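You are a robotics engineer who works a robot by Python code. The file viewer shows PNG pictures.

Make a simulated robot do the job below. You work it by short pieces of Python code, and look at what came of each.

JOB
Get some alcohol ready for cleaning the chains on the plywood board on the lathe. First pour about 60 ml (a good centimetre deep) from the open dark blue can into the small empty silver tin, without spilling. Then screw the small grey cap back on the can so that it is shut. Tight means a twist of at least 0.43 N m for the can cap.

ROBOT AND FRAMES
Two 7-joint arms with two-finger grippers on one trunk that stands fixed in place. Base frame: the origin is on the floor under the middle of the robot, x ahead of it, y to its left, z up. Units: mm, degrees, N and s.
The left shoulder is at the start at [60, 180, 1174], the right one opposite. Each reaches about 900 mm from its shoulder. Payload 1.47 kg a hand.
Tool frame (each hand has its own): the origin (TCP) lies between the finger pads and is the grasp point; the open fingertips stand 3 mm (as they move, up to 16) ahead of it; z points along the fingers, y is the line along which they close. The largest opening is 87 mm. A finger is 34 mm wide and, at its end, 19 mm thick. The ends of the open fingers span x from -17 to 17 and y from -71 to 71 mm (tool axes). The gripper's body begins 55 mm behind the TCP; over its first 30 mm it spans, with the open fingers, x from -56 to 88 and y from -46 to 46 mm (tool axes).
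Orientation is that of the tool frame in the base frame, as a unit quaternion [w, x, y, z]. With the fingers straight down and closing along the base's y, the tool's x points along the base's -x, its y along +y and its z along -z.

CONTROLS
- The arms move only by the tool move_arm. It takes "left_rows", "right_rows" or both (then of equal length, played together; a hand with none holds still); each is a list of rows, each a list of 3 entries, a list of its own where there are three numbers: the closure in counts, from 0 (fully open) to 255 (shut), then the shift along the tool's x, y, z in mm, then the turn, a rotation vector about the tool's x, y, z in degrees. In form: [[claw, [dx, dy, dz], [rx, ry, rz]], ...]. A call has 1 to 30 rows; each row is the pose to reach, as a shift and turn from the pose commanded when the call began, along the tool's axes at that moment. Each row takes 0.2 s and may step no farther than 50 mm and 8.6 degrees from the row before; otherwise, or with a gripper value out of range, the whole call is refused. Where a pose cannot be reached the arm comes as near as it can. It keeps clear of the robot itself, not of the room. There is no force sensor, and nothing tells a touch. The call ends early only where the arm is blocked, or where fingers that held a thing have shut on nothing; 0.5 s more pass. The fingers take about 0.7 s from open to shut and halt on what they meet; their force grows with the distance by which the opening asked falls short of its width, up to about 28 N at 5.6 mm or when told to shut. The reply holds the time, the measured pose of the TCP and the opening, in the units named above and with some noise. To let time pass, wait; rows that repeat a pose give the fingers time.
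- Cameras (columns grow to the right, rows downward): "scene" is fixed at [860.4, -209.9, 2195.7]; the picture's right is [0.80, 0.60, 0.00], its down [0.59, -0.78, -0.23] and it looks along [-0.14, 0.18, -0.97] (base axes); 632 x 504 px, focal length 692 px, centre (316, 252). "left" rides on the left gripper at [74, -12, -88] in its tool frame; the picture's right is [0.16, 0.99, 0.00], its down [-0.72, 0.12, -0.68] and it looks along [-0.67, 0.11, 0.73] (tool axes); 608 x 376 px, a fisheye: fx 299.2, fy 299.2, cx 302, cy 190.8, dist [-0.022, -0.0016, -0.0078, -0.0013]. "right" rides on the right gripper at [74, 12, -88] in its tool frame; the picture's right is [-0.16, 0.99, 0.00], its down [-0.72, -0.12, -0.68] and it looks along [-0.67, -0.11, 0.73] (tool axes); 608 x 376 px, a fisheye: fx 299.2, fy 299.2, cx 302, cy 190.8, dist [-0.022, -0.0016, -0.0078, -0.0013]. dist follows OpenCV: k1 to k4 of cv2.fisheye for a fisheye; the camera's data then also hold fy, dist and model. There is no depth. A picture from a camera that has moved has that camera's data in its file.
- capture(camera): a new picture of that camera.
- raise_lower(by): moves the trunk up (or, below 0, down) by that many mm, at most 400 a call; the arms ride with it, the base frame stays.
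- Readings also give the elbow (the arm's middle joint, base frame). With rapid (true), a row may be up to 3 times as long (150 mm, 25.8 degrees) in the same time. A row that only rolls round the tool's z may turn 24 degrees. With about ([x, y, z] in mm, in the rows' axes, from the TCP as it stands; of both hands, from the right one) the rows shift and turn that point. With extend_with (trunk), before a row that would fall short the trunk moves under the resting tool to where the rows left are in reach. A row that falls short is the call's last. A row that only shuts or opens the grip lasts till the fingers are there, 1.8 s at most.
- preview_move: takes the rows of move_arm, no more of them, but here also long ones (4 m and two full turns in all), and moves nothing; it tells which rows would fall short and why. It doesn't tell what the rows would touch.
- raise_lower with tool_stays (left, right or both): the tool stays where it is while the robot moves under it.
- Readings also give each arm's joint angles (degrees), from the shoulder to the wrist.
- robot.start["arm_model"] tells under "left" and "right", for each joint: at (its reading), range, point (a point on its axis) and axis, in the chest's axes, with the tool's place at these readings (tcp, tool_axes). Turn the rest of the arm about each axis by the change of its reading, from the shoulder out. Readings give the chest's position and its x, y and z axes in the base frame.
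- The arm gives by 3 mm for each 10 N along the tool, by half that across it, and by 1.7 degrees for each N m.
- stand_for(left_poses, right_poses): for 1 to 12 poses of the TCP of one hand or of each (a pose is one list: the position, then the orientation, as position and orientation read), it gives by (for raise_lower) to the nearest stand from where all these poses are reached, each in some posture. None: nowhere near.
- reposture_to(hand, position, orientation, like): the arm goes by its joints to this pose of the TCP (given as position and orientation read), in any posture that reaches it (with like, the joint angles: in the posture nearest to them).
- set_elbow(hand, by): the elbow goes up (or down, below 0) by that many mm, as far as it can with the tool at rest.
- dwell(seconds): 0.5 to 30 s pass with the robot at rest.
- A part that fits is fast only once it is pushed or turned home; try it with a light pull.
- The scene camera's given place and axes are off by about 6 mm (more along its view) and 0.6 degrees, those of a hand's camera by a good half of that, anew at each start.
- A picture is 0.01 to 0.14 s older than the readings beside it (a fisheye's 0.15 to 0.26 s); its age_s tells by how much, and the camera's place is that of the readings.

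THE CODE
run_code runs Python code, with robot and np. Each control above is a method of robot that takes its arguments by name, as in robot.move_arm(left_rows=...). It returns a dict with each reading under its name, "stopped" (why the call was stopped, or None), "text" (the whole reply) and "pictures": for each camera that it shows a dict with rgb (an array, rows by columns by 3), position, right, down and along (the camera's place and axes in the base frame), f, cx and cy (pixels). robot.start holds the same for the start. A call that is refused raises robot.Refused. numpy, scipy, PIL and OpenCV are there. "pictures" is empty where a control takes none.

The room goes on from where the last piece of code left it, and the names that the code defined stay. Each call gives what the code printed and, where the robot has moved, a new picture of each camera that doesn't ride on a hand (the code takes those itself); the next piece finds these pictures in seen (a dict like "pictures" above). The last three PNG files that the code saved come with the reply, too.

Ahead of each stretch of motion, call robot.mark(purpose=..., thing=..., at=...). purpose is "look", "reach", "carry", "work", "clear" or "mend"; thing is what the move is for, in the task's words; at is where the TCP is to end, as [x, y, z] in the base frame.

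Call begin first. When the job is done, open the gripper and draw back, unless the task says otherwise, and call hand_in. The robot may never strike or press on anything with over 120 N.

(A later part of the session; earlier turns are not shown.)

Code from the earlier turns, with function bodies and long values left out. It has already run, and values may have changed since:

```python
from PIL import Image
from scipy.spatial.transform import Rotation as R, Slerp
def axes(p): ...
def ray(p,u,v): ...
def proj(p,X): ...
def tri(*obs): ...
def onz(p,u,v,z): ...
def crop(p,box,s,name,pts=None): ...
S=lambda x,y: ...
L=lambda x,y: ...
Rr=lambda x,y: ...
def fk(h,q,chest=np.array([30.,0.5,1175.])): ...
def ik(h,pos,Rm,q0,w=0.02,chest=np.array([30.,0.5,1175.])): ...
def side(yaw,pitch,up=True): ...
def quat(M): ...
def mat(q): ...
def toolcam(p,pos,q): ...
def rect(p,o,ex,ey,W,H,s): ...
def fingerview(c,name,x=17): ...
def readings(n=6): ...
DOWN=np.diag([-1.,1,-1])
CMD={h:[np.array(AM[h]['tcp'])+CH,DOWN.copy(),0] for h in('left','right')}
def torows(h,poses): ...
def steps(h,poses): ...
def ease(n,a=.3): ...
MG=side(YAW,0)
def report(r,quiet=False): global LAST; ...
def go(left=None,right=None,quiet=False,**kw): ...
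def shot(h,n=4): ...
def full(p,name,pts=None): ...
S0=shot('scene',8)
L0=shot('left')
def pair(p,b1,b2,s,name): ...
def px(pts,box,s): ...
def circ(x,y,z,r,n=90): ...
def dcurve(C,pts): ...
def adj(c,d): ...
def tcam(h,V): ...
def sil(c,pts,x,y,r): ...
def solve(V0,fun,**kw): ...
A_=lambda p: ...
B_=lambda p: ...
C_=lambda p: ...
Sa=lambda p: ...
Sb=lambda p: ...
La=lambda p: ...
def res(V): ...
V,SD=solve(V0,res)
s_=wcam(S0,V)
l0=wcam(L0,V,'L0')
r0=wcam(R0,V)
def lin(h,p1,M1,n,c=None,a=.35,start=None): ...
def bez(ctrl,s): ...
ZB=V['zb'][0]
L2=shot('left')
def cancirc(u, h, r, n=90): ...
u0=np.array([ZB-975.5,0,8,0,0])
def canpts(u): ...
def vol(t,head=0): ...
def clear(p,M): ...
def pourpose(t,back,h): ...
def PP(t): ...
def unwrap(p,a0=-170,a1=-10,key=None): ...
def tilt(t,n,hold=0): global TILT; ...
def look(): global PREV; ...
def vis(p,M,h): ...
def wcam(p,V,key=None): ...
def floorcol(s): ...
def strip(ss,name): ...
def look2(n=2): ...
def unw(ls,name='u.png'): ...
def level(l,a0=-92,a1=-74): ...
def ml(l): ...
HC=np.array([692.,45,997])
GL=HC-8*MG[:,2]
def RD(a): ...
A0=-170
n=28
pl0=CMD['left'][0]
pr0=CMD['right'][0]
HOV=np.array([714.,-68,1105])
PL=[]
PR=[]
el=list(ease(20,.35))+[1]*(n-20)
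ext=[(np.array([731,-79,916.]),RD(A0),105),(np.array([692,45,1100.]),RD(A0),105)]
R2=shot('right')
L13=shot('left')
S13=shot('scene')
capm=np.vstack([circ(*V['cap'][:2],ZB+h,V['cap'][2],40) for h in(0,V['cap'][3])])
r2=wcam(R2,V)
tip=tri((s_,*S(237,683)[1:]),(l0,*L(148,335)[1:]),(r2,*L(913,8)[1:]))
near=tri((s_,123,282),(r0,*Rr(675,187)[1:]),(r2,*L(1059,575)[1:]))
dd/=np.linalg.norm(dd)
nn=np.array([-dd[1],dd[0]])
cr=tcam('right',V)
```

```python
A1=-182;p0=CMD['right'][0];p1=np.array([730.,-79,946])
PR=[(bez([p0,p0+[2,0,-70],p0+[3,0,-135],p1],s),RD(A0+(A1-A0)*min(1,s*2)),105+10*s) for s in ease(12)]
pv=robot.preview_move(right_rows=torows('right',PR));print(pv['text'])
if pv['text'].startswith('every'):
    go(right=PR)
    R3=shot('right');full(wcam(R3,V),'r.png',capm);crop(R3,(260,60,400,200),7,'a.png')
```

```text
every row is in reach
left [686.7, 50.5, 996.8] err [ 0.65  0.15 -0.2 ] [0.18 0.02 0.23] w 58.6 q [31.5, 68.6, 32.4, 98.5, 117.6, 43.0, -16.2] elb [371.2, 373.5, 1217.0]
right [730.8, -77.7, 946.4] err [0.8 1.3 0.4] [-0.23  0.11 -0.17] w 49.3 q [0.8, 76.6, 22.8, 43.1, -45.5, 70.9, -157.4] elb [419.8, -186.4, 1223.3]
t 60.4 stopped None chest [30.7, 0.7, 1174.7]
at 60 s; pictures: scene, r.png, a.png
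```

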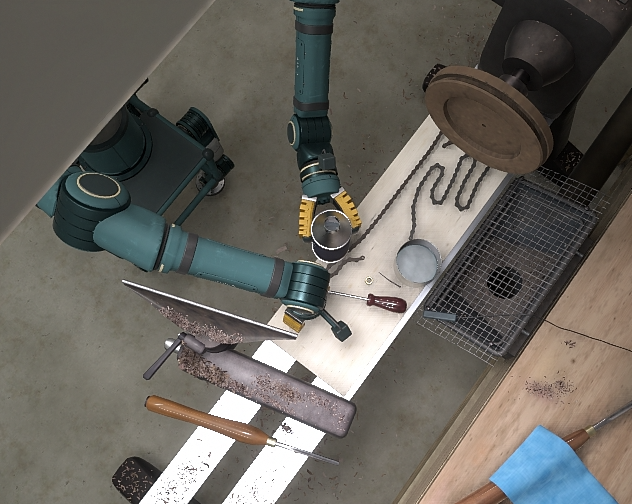

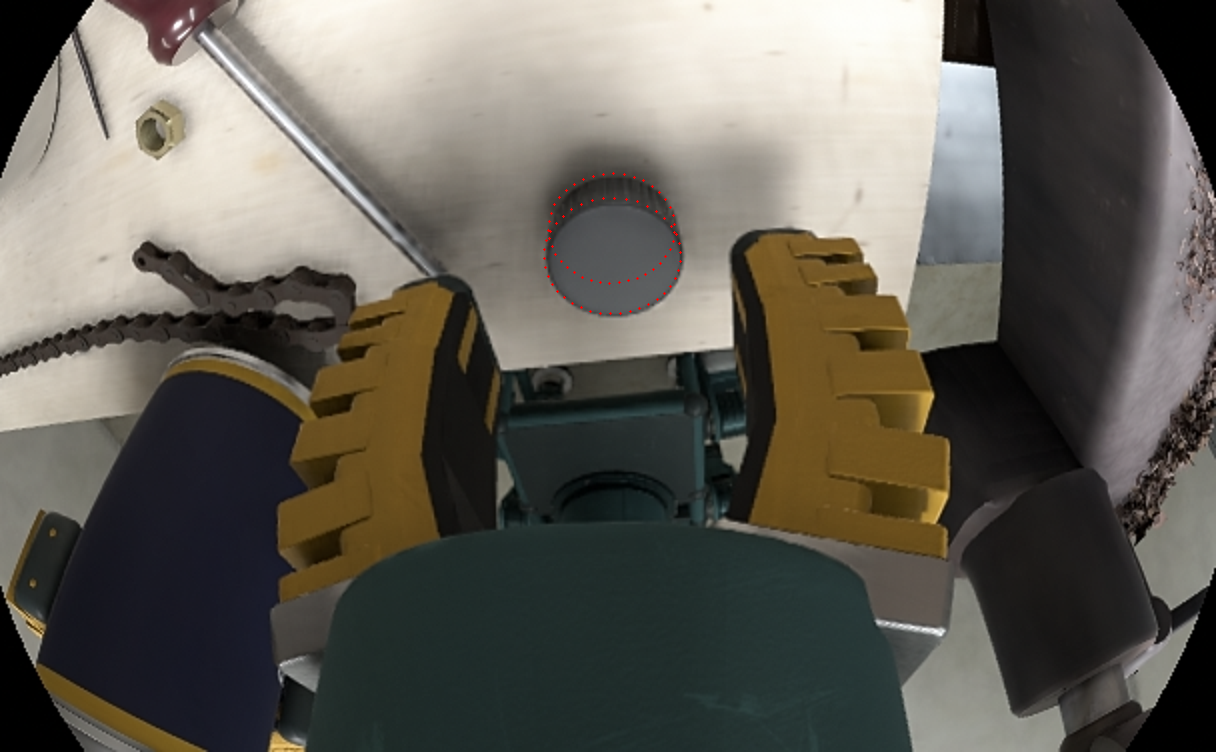

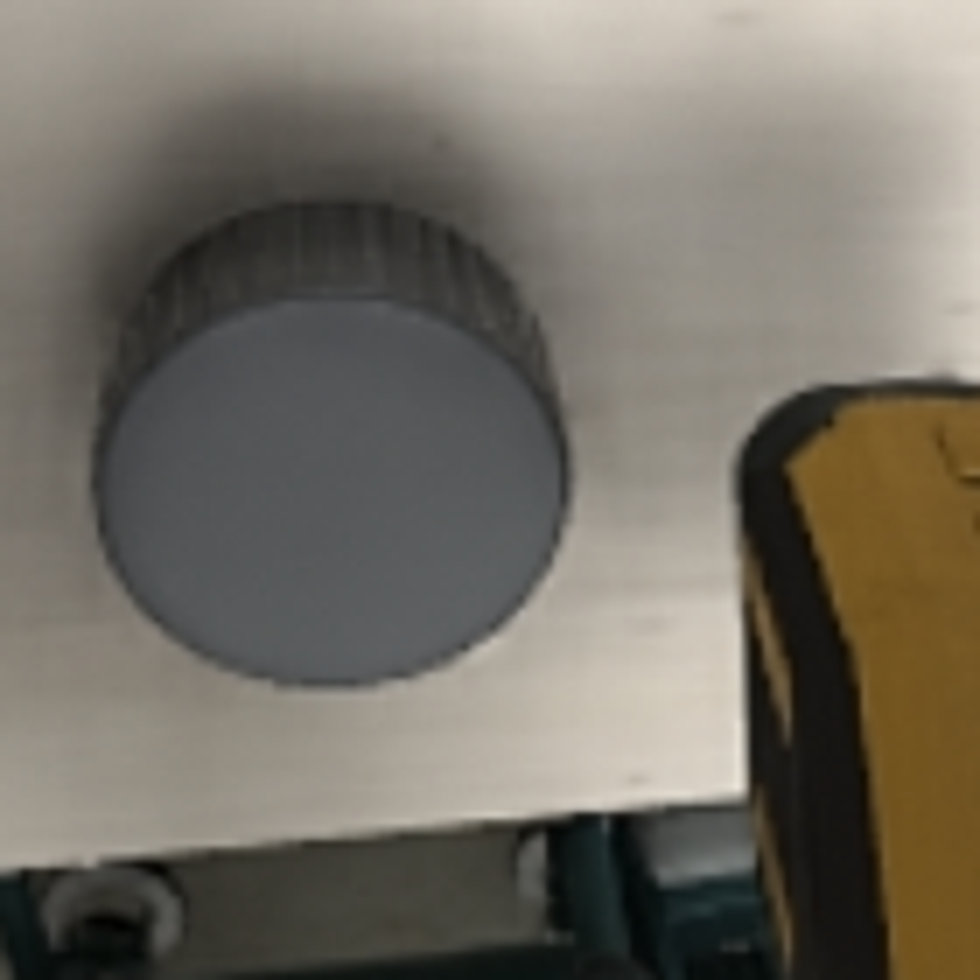

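```python
L0['meas']['left']=[np.array(robot.start['left_position']),mat(robot.start['left_orientation'])]
D_=lambda p:px(p,(260,60),7);X2=lambda p:px(p,(0,0),2)
def res2(V):
    E=res(V)
    for k in('R2','R3','L13'):E['p'+k]=V[k]/[.8,.8,.8,.15,.15,.15]
    r2=wcam(R2,V,'R2');r3=wcam(R3,V,'R3');l13=wcam(L13,V,'L13');zb=V['zb'][0];x,y,r,h=V['cap']
    E['r3 t']=dcurve(proj(r3,circ(x,y,zb+h-.6,r)),D_([(91,470),(115,570),(200,655),(330,688),(460,655),(545,570),(572,470)]))/.4
    E['r3 t2']=dcurve(proj(r3,circ(x,y,zb+h,r-.5)),D_([(170,352),(250,308),(335,296),(430,315),(510,372)]))/.4
    E['r3 b']=dcurve(proj(r3,circ(x,y,zb,r)),D_([(160,272),(240,217),(335,200),(430,218),(510,280)]))/.4
    E['r2 t']=dcurve(proj(r2,circ(x,y,zb+h,r)),X2([(583,52),(619,83),(656,50)]))/.7
    X=V['X']
    E['Xr2']=(proj(r2,X[:3])-X2([(351,33),(541,91),(313,45)]))/.8
    E['Xr3']=(proj(r3,X[[0,2]])-X2([(151,133),(107,138)]))/.8
    x,y,r,h,hf=V['tin']
    E['tin r2']=dcurve(proj(r2,circ(x,y,zb+h,r)),X2([(105,50),(120,103),(165,125),(205,100),(220,50)]))/.8
    E['tin l13']=dcurve(proj(l13,circ(x,y,zb+h,r)),X2([(108,310),(140,262),(230,223),(300,250),(260,308),(160,348)]))/.8
    return E
V1=dict(V);V1.update(R2=np.zeros(6),R3=np.zeros(6),L13=np.zeros(6))
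V2,SD=solve(V1,res2)
for k in V2:
    if k not in 'FX': print(k,V2[k],'+-',SD[k])
pos,M=R3['meas']['right'];print('cap top in right tool',(np.array([*V2['cap'][:2],V2['zb'][0]+V2['cap'][3]])-pos-V2['R3'][:3])@M)
```

```text
{'pl': 1.18, 'pr': 0.8, 'ps': 0.53, 'pL0': 0.18, 'pL1': 0.54, 'fl': 0.55, 'fr': 1.0, 'fx': 0.84, 'fs': 0.54, 'can sil': 0.61, 'can y1': 0.38, 'can y0': 0.37, 'can b': 0.67, 'can rim': 0.65, 'neck sil': 0.78, 'neck b': 0.45, 'neck t': 1.0, 's rim': 0.58, 's neck': 0.39, 'tin rim': 0.59, 'tin floor': 0.37, 'tin b': 0.53, 'hf': 1.05, 'tin s': 0.48, 'tin l0': 0.81, 'cap t': 0.47, 'cap b': 0.27, 'cap s': 0.58, 'cap l0': 0.19, 'cap l0b': 0.34, 'Xs': 0.33, 'Xl': 0.65, 'Xz': 0.36, 'pR2': 0.57, 'pR3': 0.26, 'pL13': 0.43, 'r3 t': 0.64, 'r3 t2': 0.76, 'r3 b': 0.61, 'r2 t': 0.58, 'Xr2': 0.12, 'Xr3': 0.3, 'tin r2': 0.58, 'tin l13': 1.04}
left [-3.5  -4.2   4.12  0.17  0.2   0.18] +- [0.6  0.28 0.97 0.07 0.15 0.1 ]
right [-0.12 -0.17 -0.18  0.19 -0.44  0.5 ] +- [0.66 0.29 0.93 0.1  0.21 0.13]
scene [-0.46  1.29  0.43 -0.61 -0.04 -0.18] +- [3.81 3.99 5.67 0.19 0.18 0.18]
L0 [ 0.04 -0.12 -0.18 -0.02  0.04 -0.01] +- [0.68 0.68 0.71 0.11 0.13 0.13]
L1 [ 0.01 -0.59  0.66  0.04 -0.04 -0.01] +- [0.57 0.68 0.77 0.12 0.12 0.12]
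zb [899.49] +- [0.99]
can [ 825.99 -106.67   34.95  112.76  137.04  152.25   13.53  103.56    9.26] +- [0.9  0.8  0.22 0.68 0.72 0.78 0.22 0.58 0.56]
tin [845.53 112.46  41.5   49.58   3.08] +- [0.96 0.83 0.23 0.56 0.72]
cap [730.19 -79.43  16.19  14.2 ] +- [0.72 0.64 0.12 0.31]
R2 [ 0.36  0.41  0.36  0.13 -0.05 -0.1 ] +- [0.77 0.79 0.78 0.16 0.14 0.17]
R3 [-0.1  -0.09 -0.45 -0.01  0.02  0.02] +- [0.64 0.62 0.79 0.14 0.14 0.14]
L13 [-0.3   0.52 -0.36  0.05  0.03  0.06] +- [0.81 0.81 0.79 0.16 0.14 0.16]
cap top in right tool [-0.5   1.49 32.26]
at 60 s; pictures: none, as the robot has not moved
```

```python
V=V2;ZB=V['zb'][0];cr=tcam('right',V);cl=tcam('left',V)
pc=np.array([730.,-79.7,915.6])
robot.mark(purpose='reach',thing='small grey cap',at=pc.tolist())
go(right=lin('right',pc,RD(A1),5,c=130)+[(pc,RD(A1),c) for c in(160,190,255)])
R4=shot('right');full(R4,'r.png');crop(R4,(230,90,400,240),7,'a.png');fingerview({**cr,'rgb':R4['rgb']},'b.png')
```

```text
left [686.3, 50.5, 997.0] err [0.25 0.15 0.  ] [ 0.15 -0.06  0.26] w 58.6 q [31.5, 68.6, 32.4, 98.5, 117.6, 43.0, -16.2] elb [371.2, 373.5, 1217.0]
right [730.2, -79.3, 918.5] err [0.2 0.4 2.9] [-0.11 -0.    0.06] w 23.7 q [1.4, 79.1, 22.2, 42.2, -45.8, 68.6, -157.9] elb [424.5, -187.2, 1203.8]
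t 63.6 stopped None chest [30.4, 0.8, 1174.8]
at 64 s; pictures: scene, r.png, a.png, b.png
```

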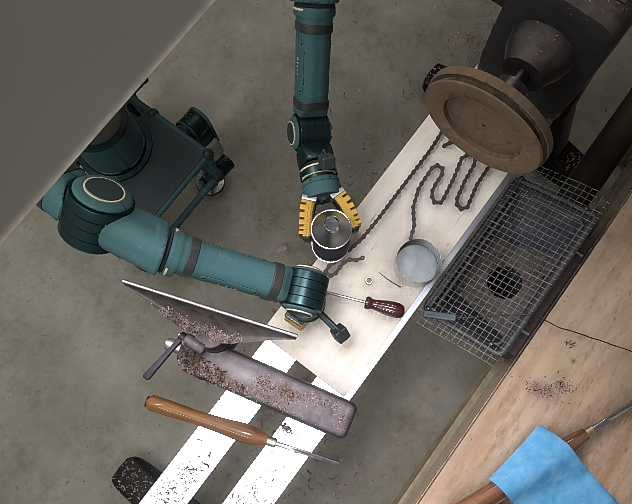

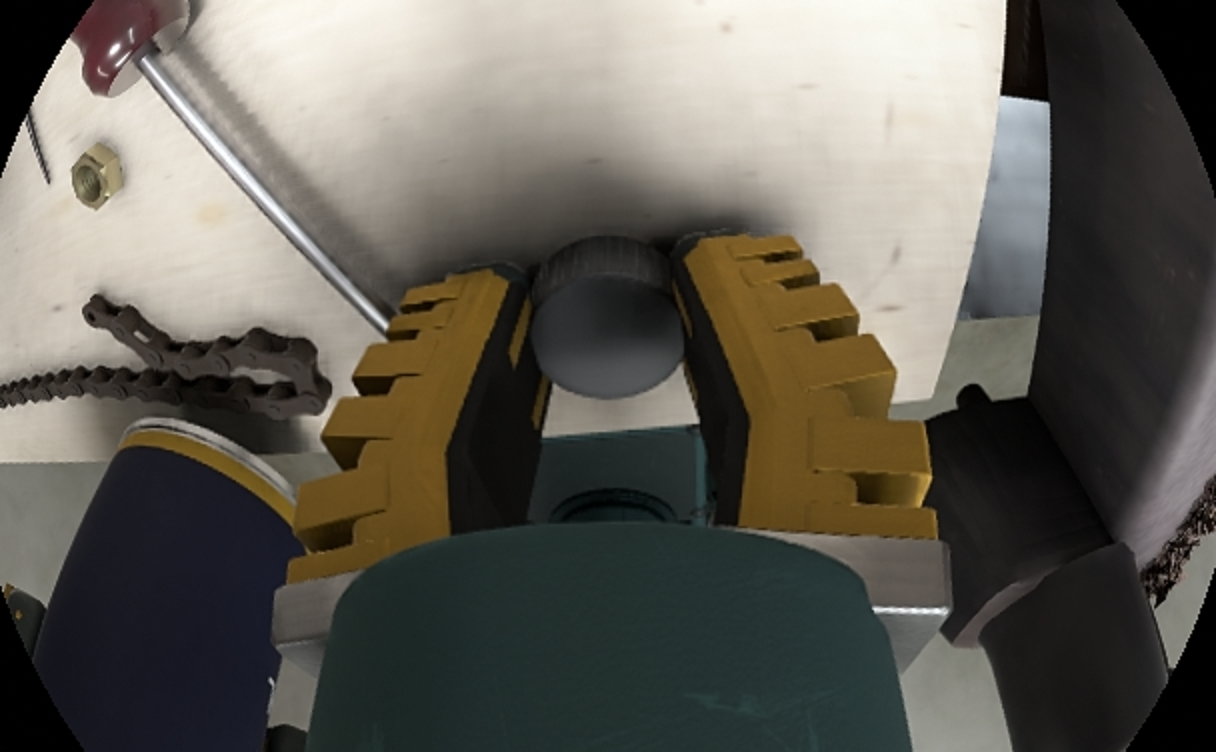

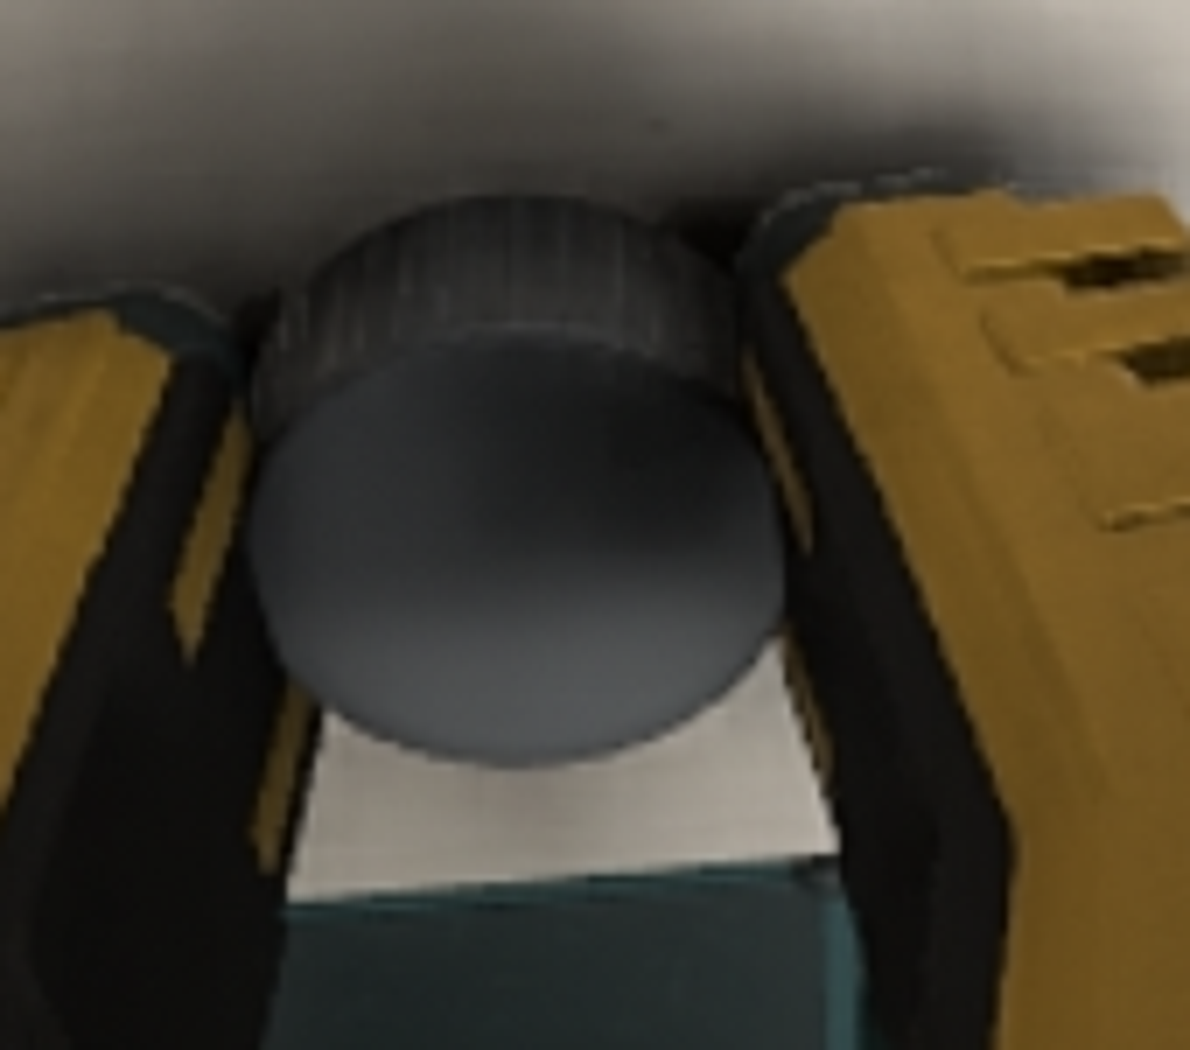

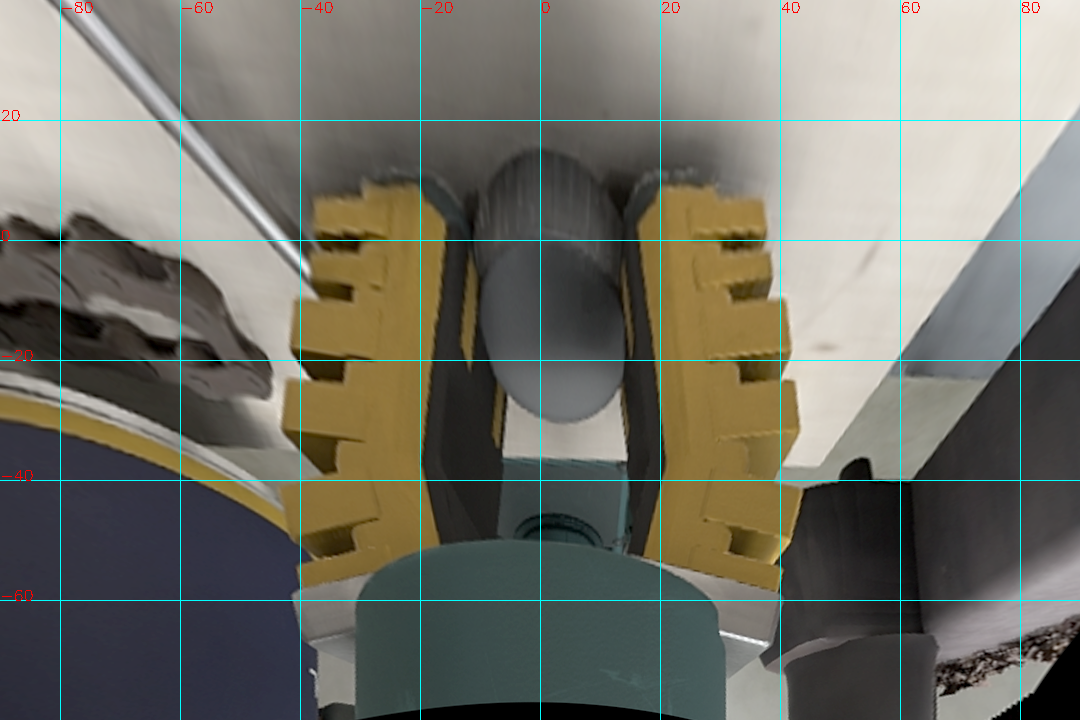

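```python
RCAP,HCAP=V['cap'][2:]
robot.mark(purpose='carry',thing='small grey cap',at=[692,45,1104])
go(right=[(pc+[0,0,z],RD(A1),255) for z in(1.5,3.5,5.5,7.5,10,13,17,22,26,28)])
R5=shot('right');full(R5,'r.png');crop(R5,(230,90,400,240),7,'a.png');S14=shot('scene');crop(S14,(280,200,460,400),5,'c.png')
```

```text
left [686.8, 50.5, 996.7] err [ 0.75  0.15 -0.3 ] [ 0.15 -0.06  0.26] w 58.6 q [31.5, 68.6, 32.4, 98.5, 117.6, 43.0, -16.2] elb [371.2, 373.5, 1217.0]
right [729.7, -80.3, 941.7] err [-0.3 -0.6 -1.9] [ 0.    0.   -0.05] w 22.9 q [1.0, 76.5, 22.5, 43.6, -45.2, 70.1, -157.6] elb [421.4, -189.9, 1224.1]
t 66.1 stopped None chest [30.9, 0.8, 1174.7]
at 66 s; pictures: scene, r.png, a.png, c.png
```

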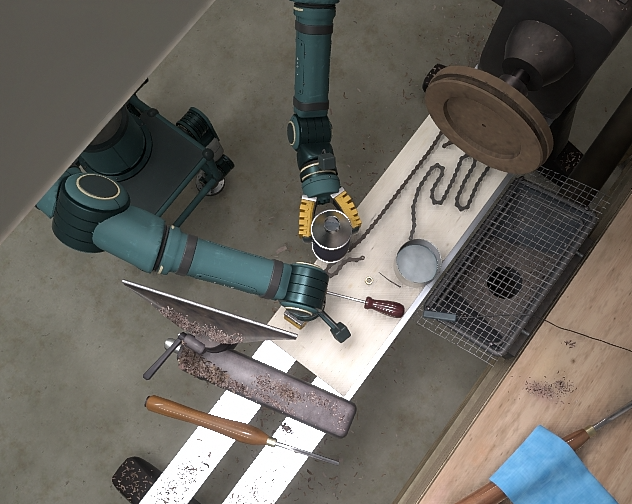

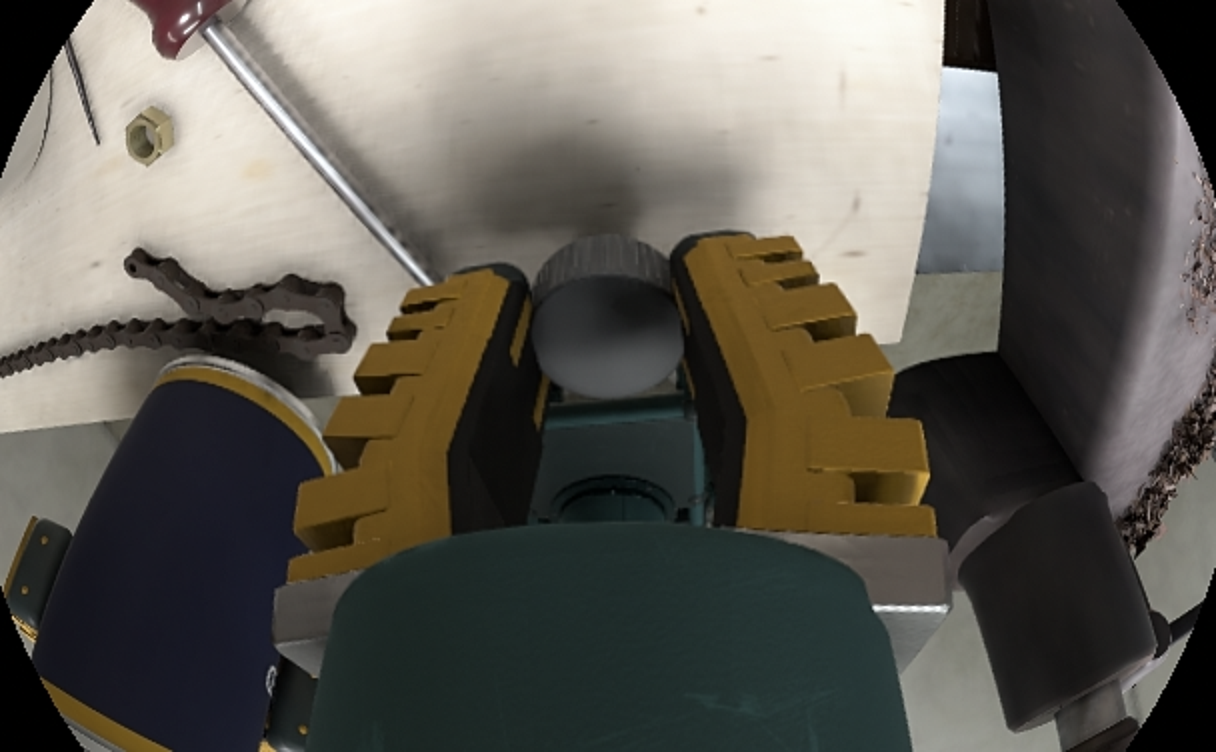

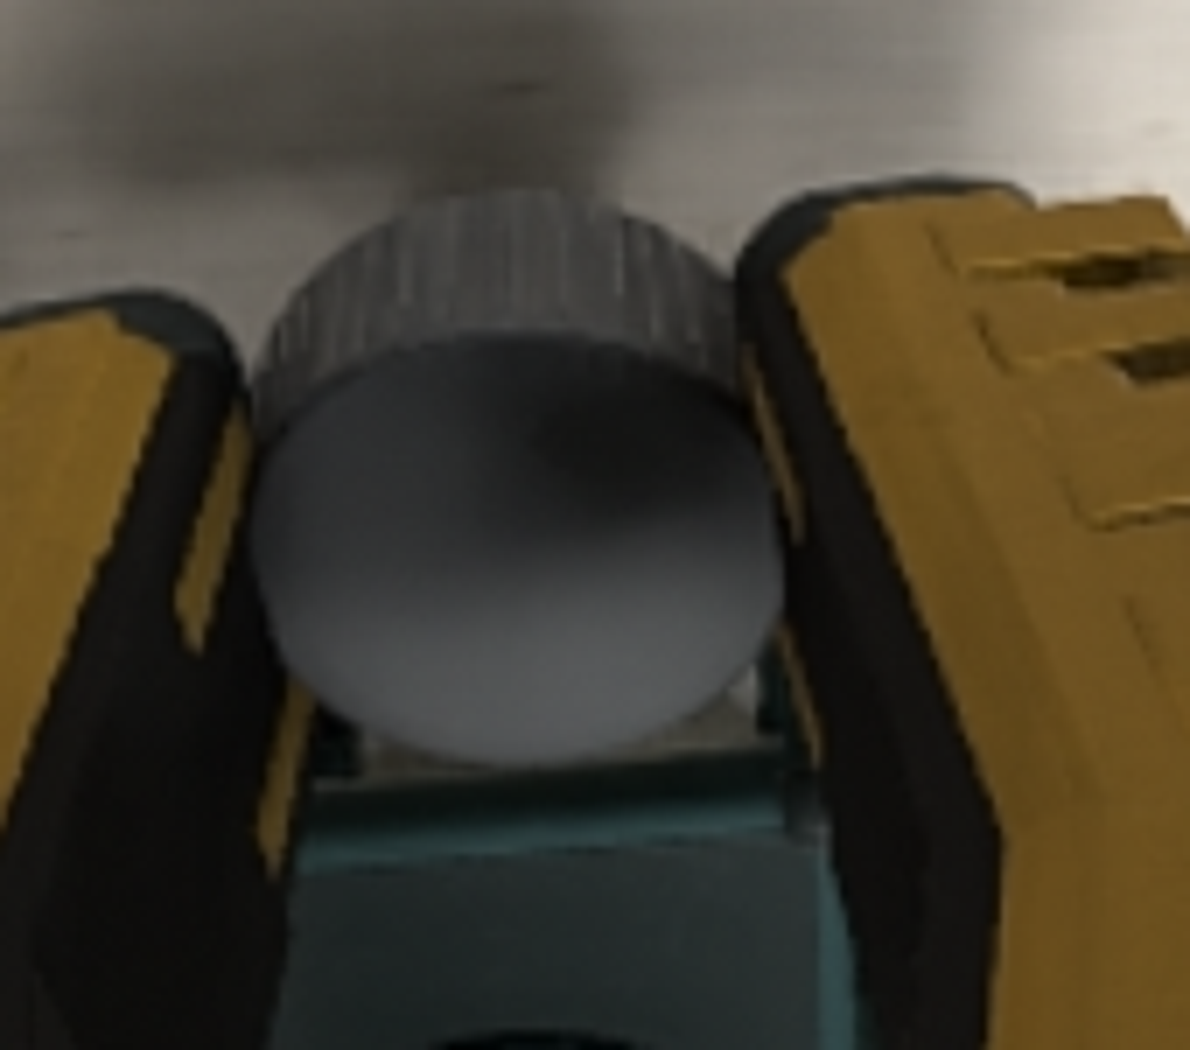

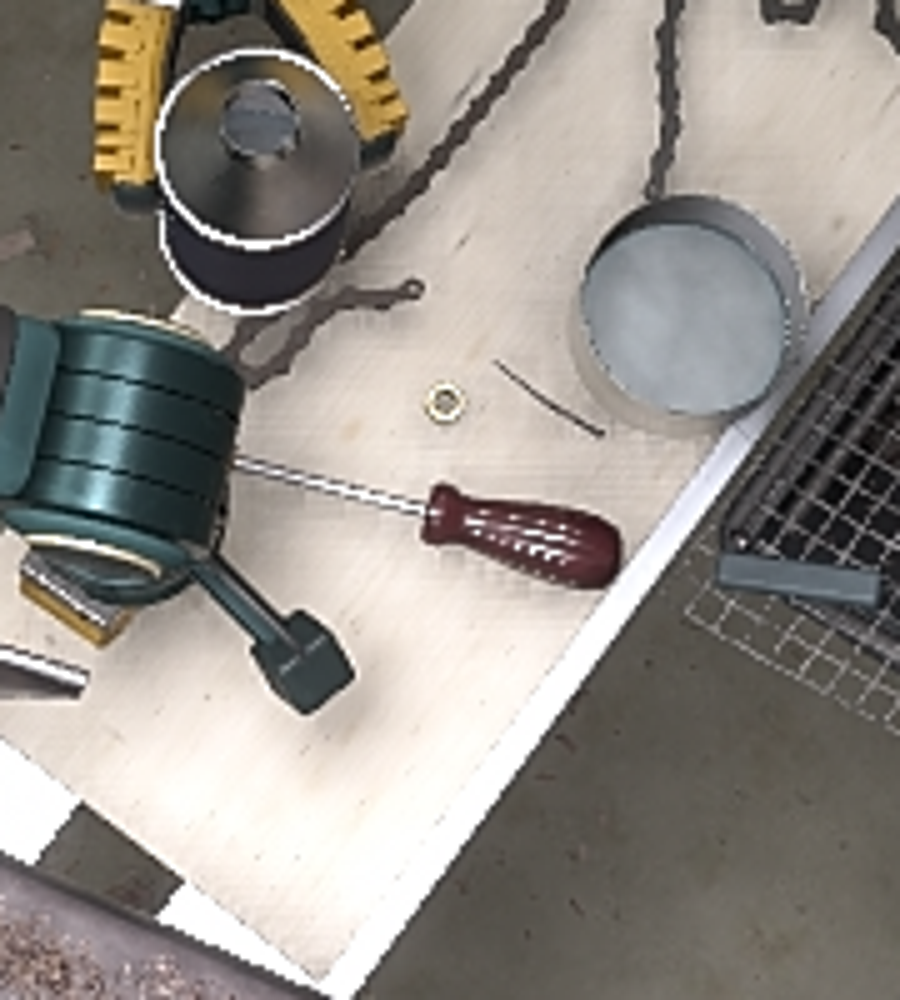

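```python
def cr_(p,b,s,g=1):
    a=np.array(Image.fromarray(p['rgb']).crop(b).resize(((b[2]-b[0])*s,(b[3]-b[1])*s),Image.BICUBIC));return (255*(a/255.)**g).astype(np.uint8)
Image.fromarray(np.hstack([cr_(p,(35,0,135,60),7,.7) for p in(R3,R5)])).save('a.png')
Image.fromarray(np.vstack([cr_(p,(310,280,420,325),12,.7) for p in(S0,S13,S14)])).save('b.png')
Image.fromarray(np.hstack([cr_(L2,(0,230,146,376),5,.7),cr_(R2,(200,0,273,73),10)])).save('c.png')
```

```text
at 66 s; pictures: a.png, b.png, c.png
```

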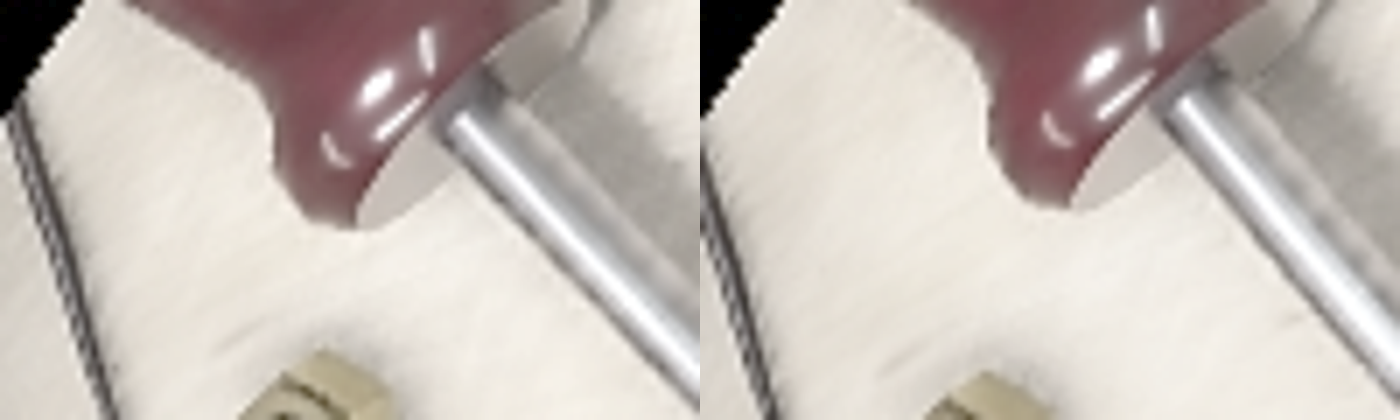

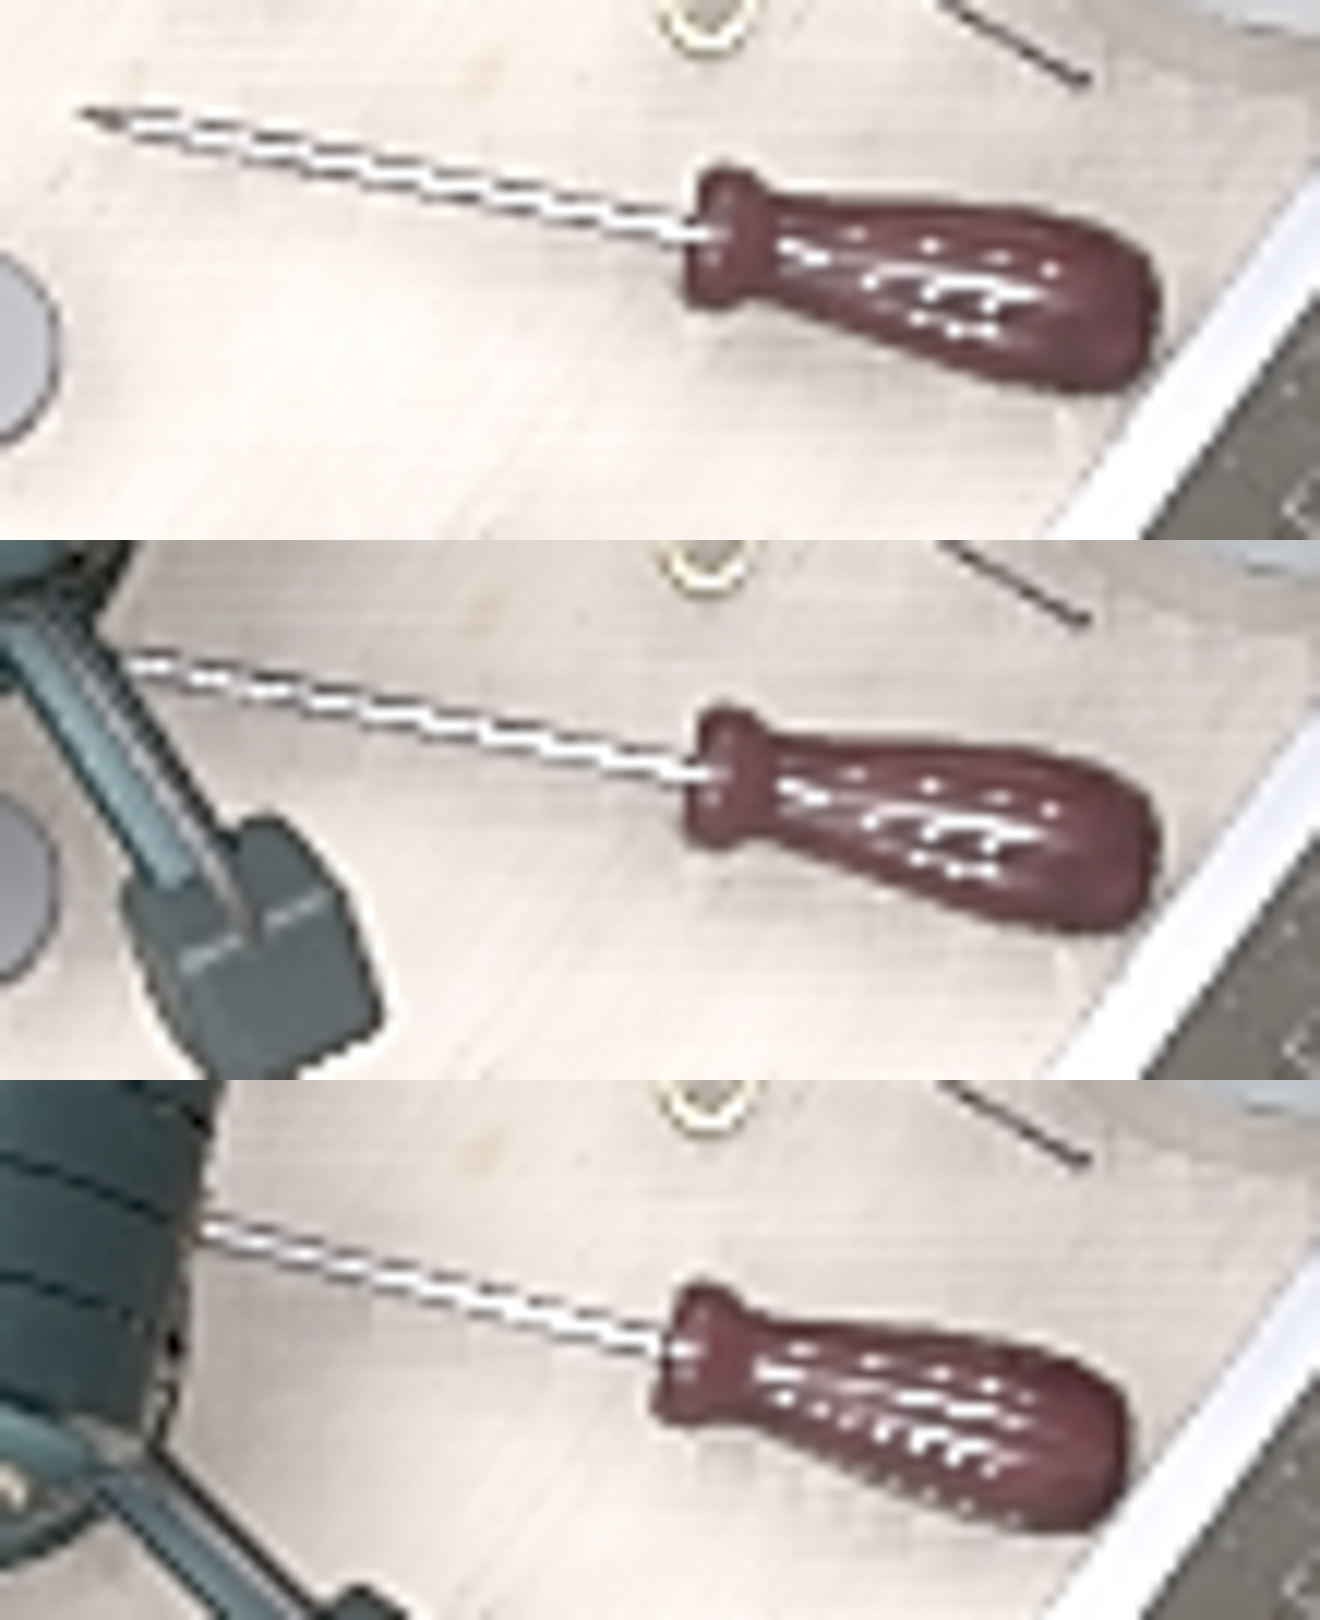

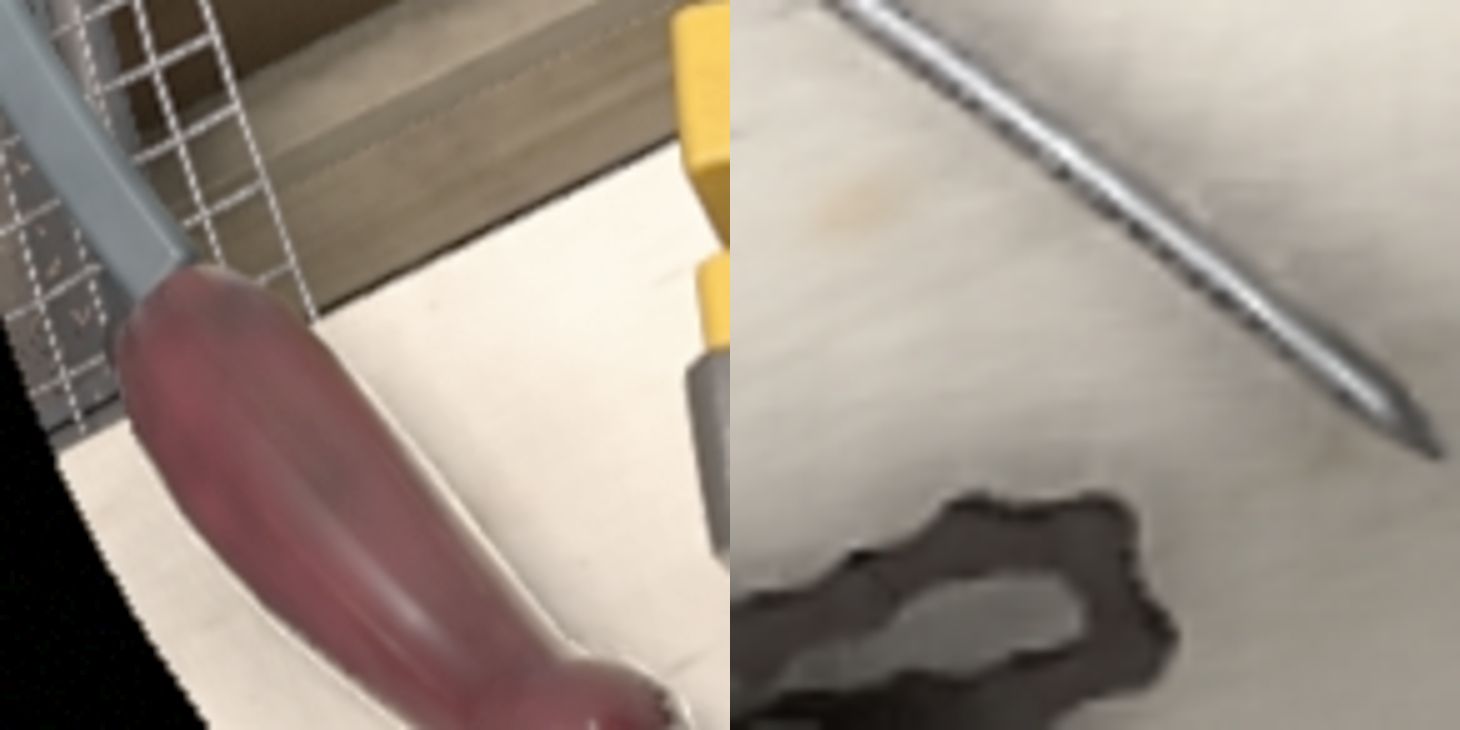

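```python
E_=lambda p:px(p,(230,90),7)
def capcirc(u,z,r,n=90):
    Q=R.from_rotvec(np.radians([u[3],u[4],0])).as_matrix();return circ(0,0,z,r,n)@Q.T+u[:3]
def rescap(W):
    u=W['u']
    return dict(t=dcurve(proj(cr,capcirc(u,.6,RCAP)),E_([(250,530),(280,645),(380,738),(520,767),(660,738),(760,645),(787,540)]))/.4,
      t2=dcurve(proj(cr,capcirc(u,0,RCAP-.5)),E_([(310,400),(400,350),(520,329),(640,350),(725,400)]))/.4,
      b=dcurve(proj(cr,capcirc(u,HCAP,RCAP)),E_([(300,295),(390,218),(520,190),(640,215),(720,270)]))/.4,p=u[3:]/1.)
W,sd=solve(dict(u=[0,0,4,0,0]),rescap);UC=W['u'];print(UC,sd)
p0=CMD['right'][0];p1=np.array([692.5,45,1106])
PR=[(bez([p0,p0+[-20,15,50],p0+[-18,10,150],p0+[-18,10,200],p1+[8,-45,8],p1],s),RD(A1),255) for s in ease(18)]
print(np.array([np.r_[p,(p-tip[0])[:2]@nn,np.hypot(*(p-HC)[:2])] for p,M,c in PR]))
pv=robot.preview_move(right_rows=torows('right',PR));print(pv['text'])
```

```text
{'t': 3.38, 't2': 0.48, 'b': 0.66, 'p': 0.86}
[-0.42 -0.14  3.68 -0.17 -1.21] {'u': array([0.42, 0.13, 0.7 , 0.61, 0.52])}
[[ 729.28  -79.16  945.46   69.32  129.64]
 [ 727.25  -77.67  951.34   71.42  127.63]
 [ 724.29  -75.55  961.99   74.42  124.8 ]
 [ 720.92  -73.22  978.26   77.75  121.7 ]
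 [ 717.67  -70.95 1000.47   80.99  118.76]
 [ 714.93  -68.58 1027.32   84.16  115.87]
 [ 712.98  -65.67 1052.57   87.55  112.64]
 [ 711.4   -61.32 1074.66   92.18  108.08]
 [ 709.84  -54.76 1092.49   98.88  101.34]
 [ 708.06  -45.4  1105.38  108.29   91.82]
 [ 705.89  -32.97 1113.15  120.72   79.2 ]
 [ 703.27  -17.53 1116.11  136.13   63.54]
 [ 700.22    0.42 1115.08  154.04   45.33]
 [ 697.45   16.59 1112.15  170.19   28.93]
 [ 695.25   29.33 1109.3   182.92   16.  ]
 [ 693.7    38.21 1107.33  191.8     7.  ]
 [ 692.8    43.34 1106.3   196.93    1.84]
 [ 692.5    45.   1106.    198.59    0.5 ]]
every row is in reach
at 66 s; pictures: scene
```

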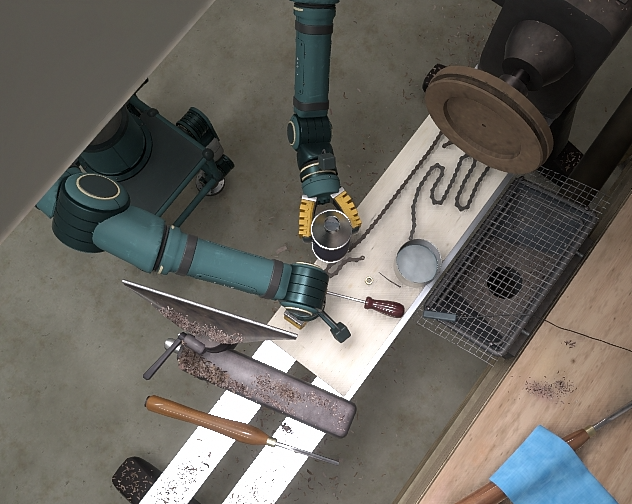

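```python
go(right=PR)
R6=shot('right');L14=shot('left')
def canw(l,u=u0):
    pos,M=l['meas']['left'];return pos+canpts(u)@M.T
full(wcam(R6,V),'r.png',canw(L14));crop(R6,(190,20,420,220),5,'a.png');full(L14,'l.png')
```

```text
left [686.7, 50.5, 996.8] err [ 0.65  0.15 -0.2 ] [0.18 0.02 0.23] w 58.6 q [31.5, 68.6, 32.4, 98.5, 117.5, 43.0, -16.2] elb [371.2, 373.5, 1217.0]
right [692.3, 44.7, 1106.2] err [-0.2 -0.3  0.2] [ 0.    0.   -0.05] w 22.6 q [-13.1, 68.8, 26.5, 41.1, -43.0, 84.7, -147.8] elb [398.4, -122.4, 1300.1]
t 70.1 stopped None chest [30.3, -0.1, 1173.7]
at 70 s; pictures: scene, r.png, a.png, l.png
```

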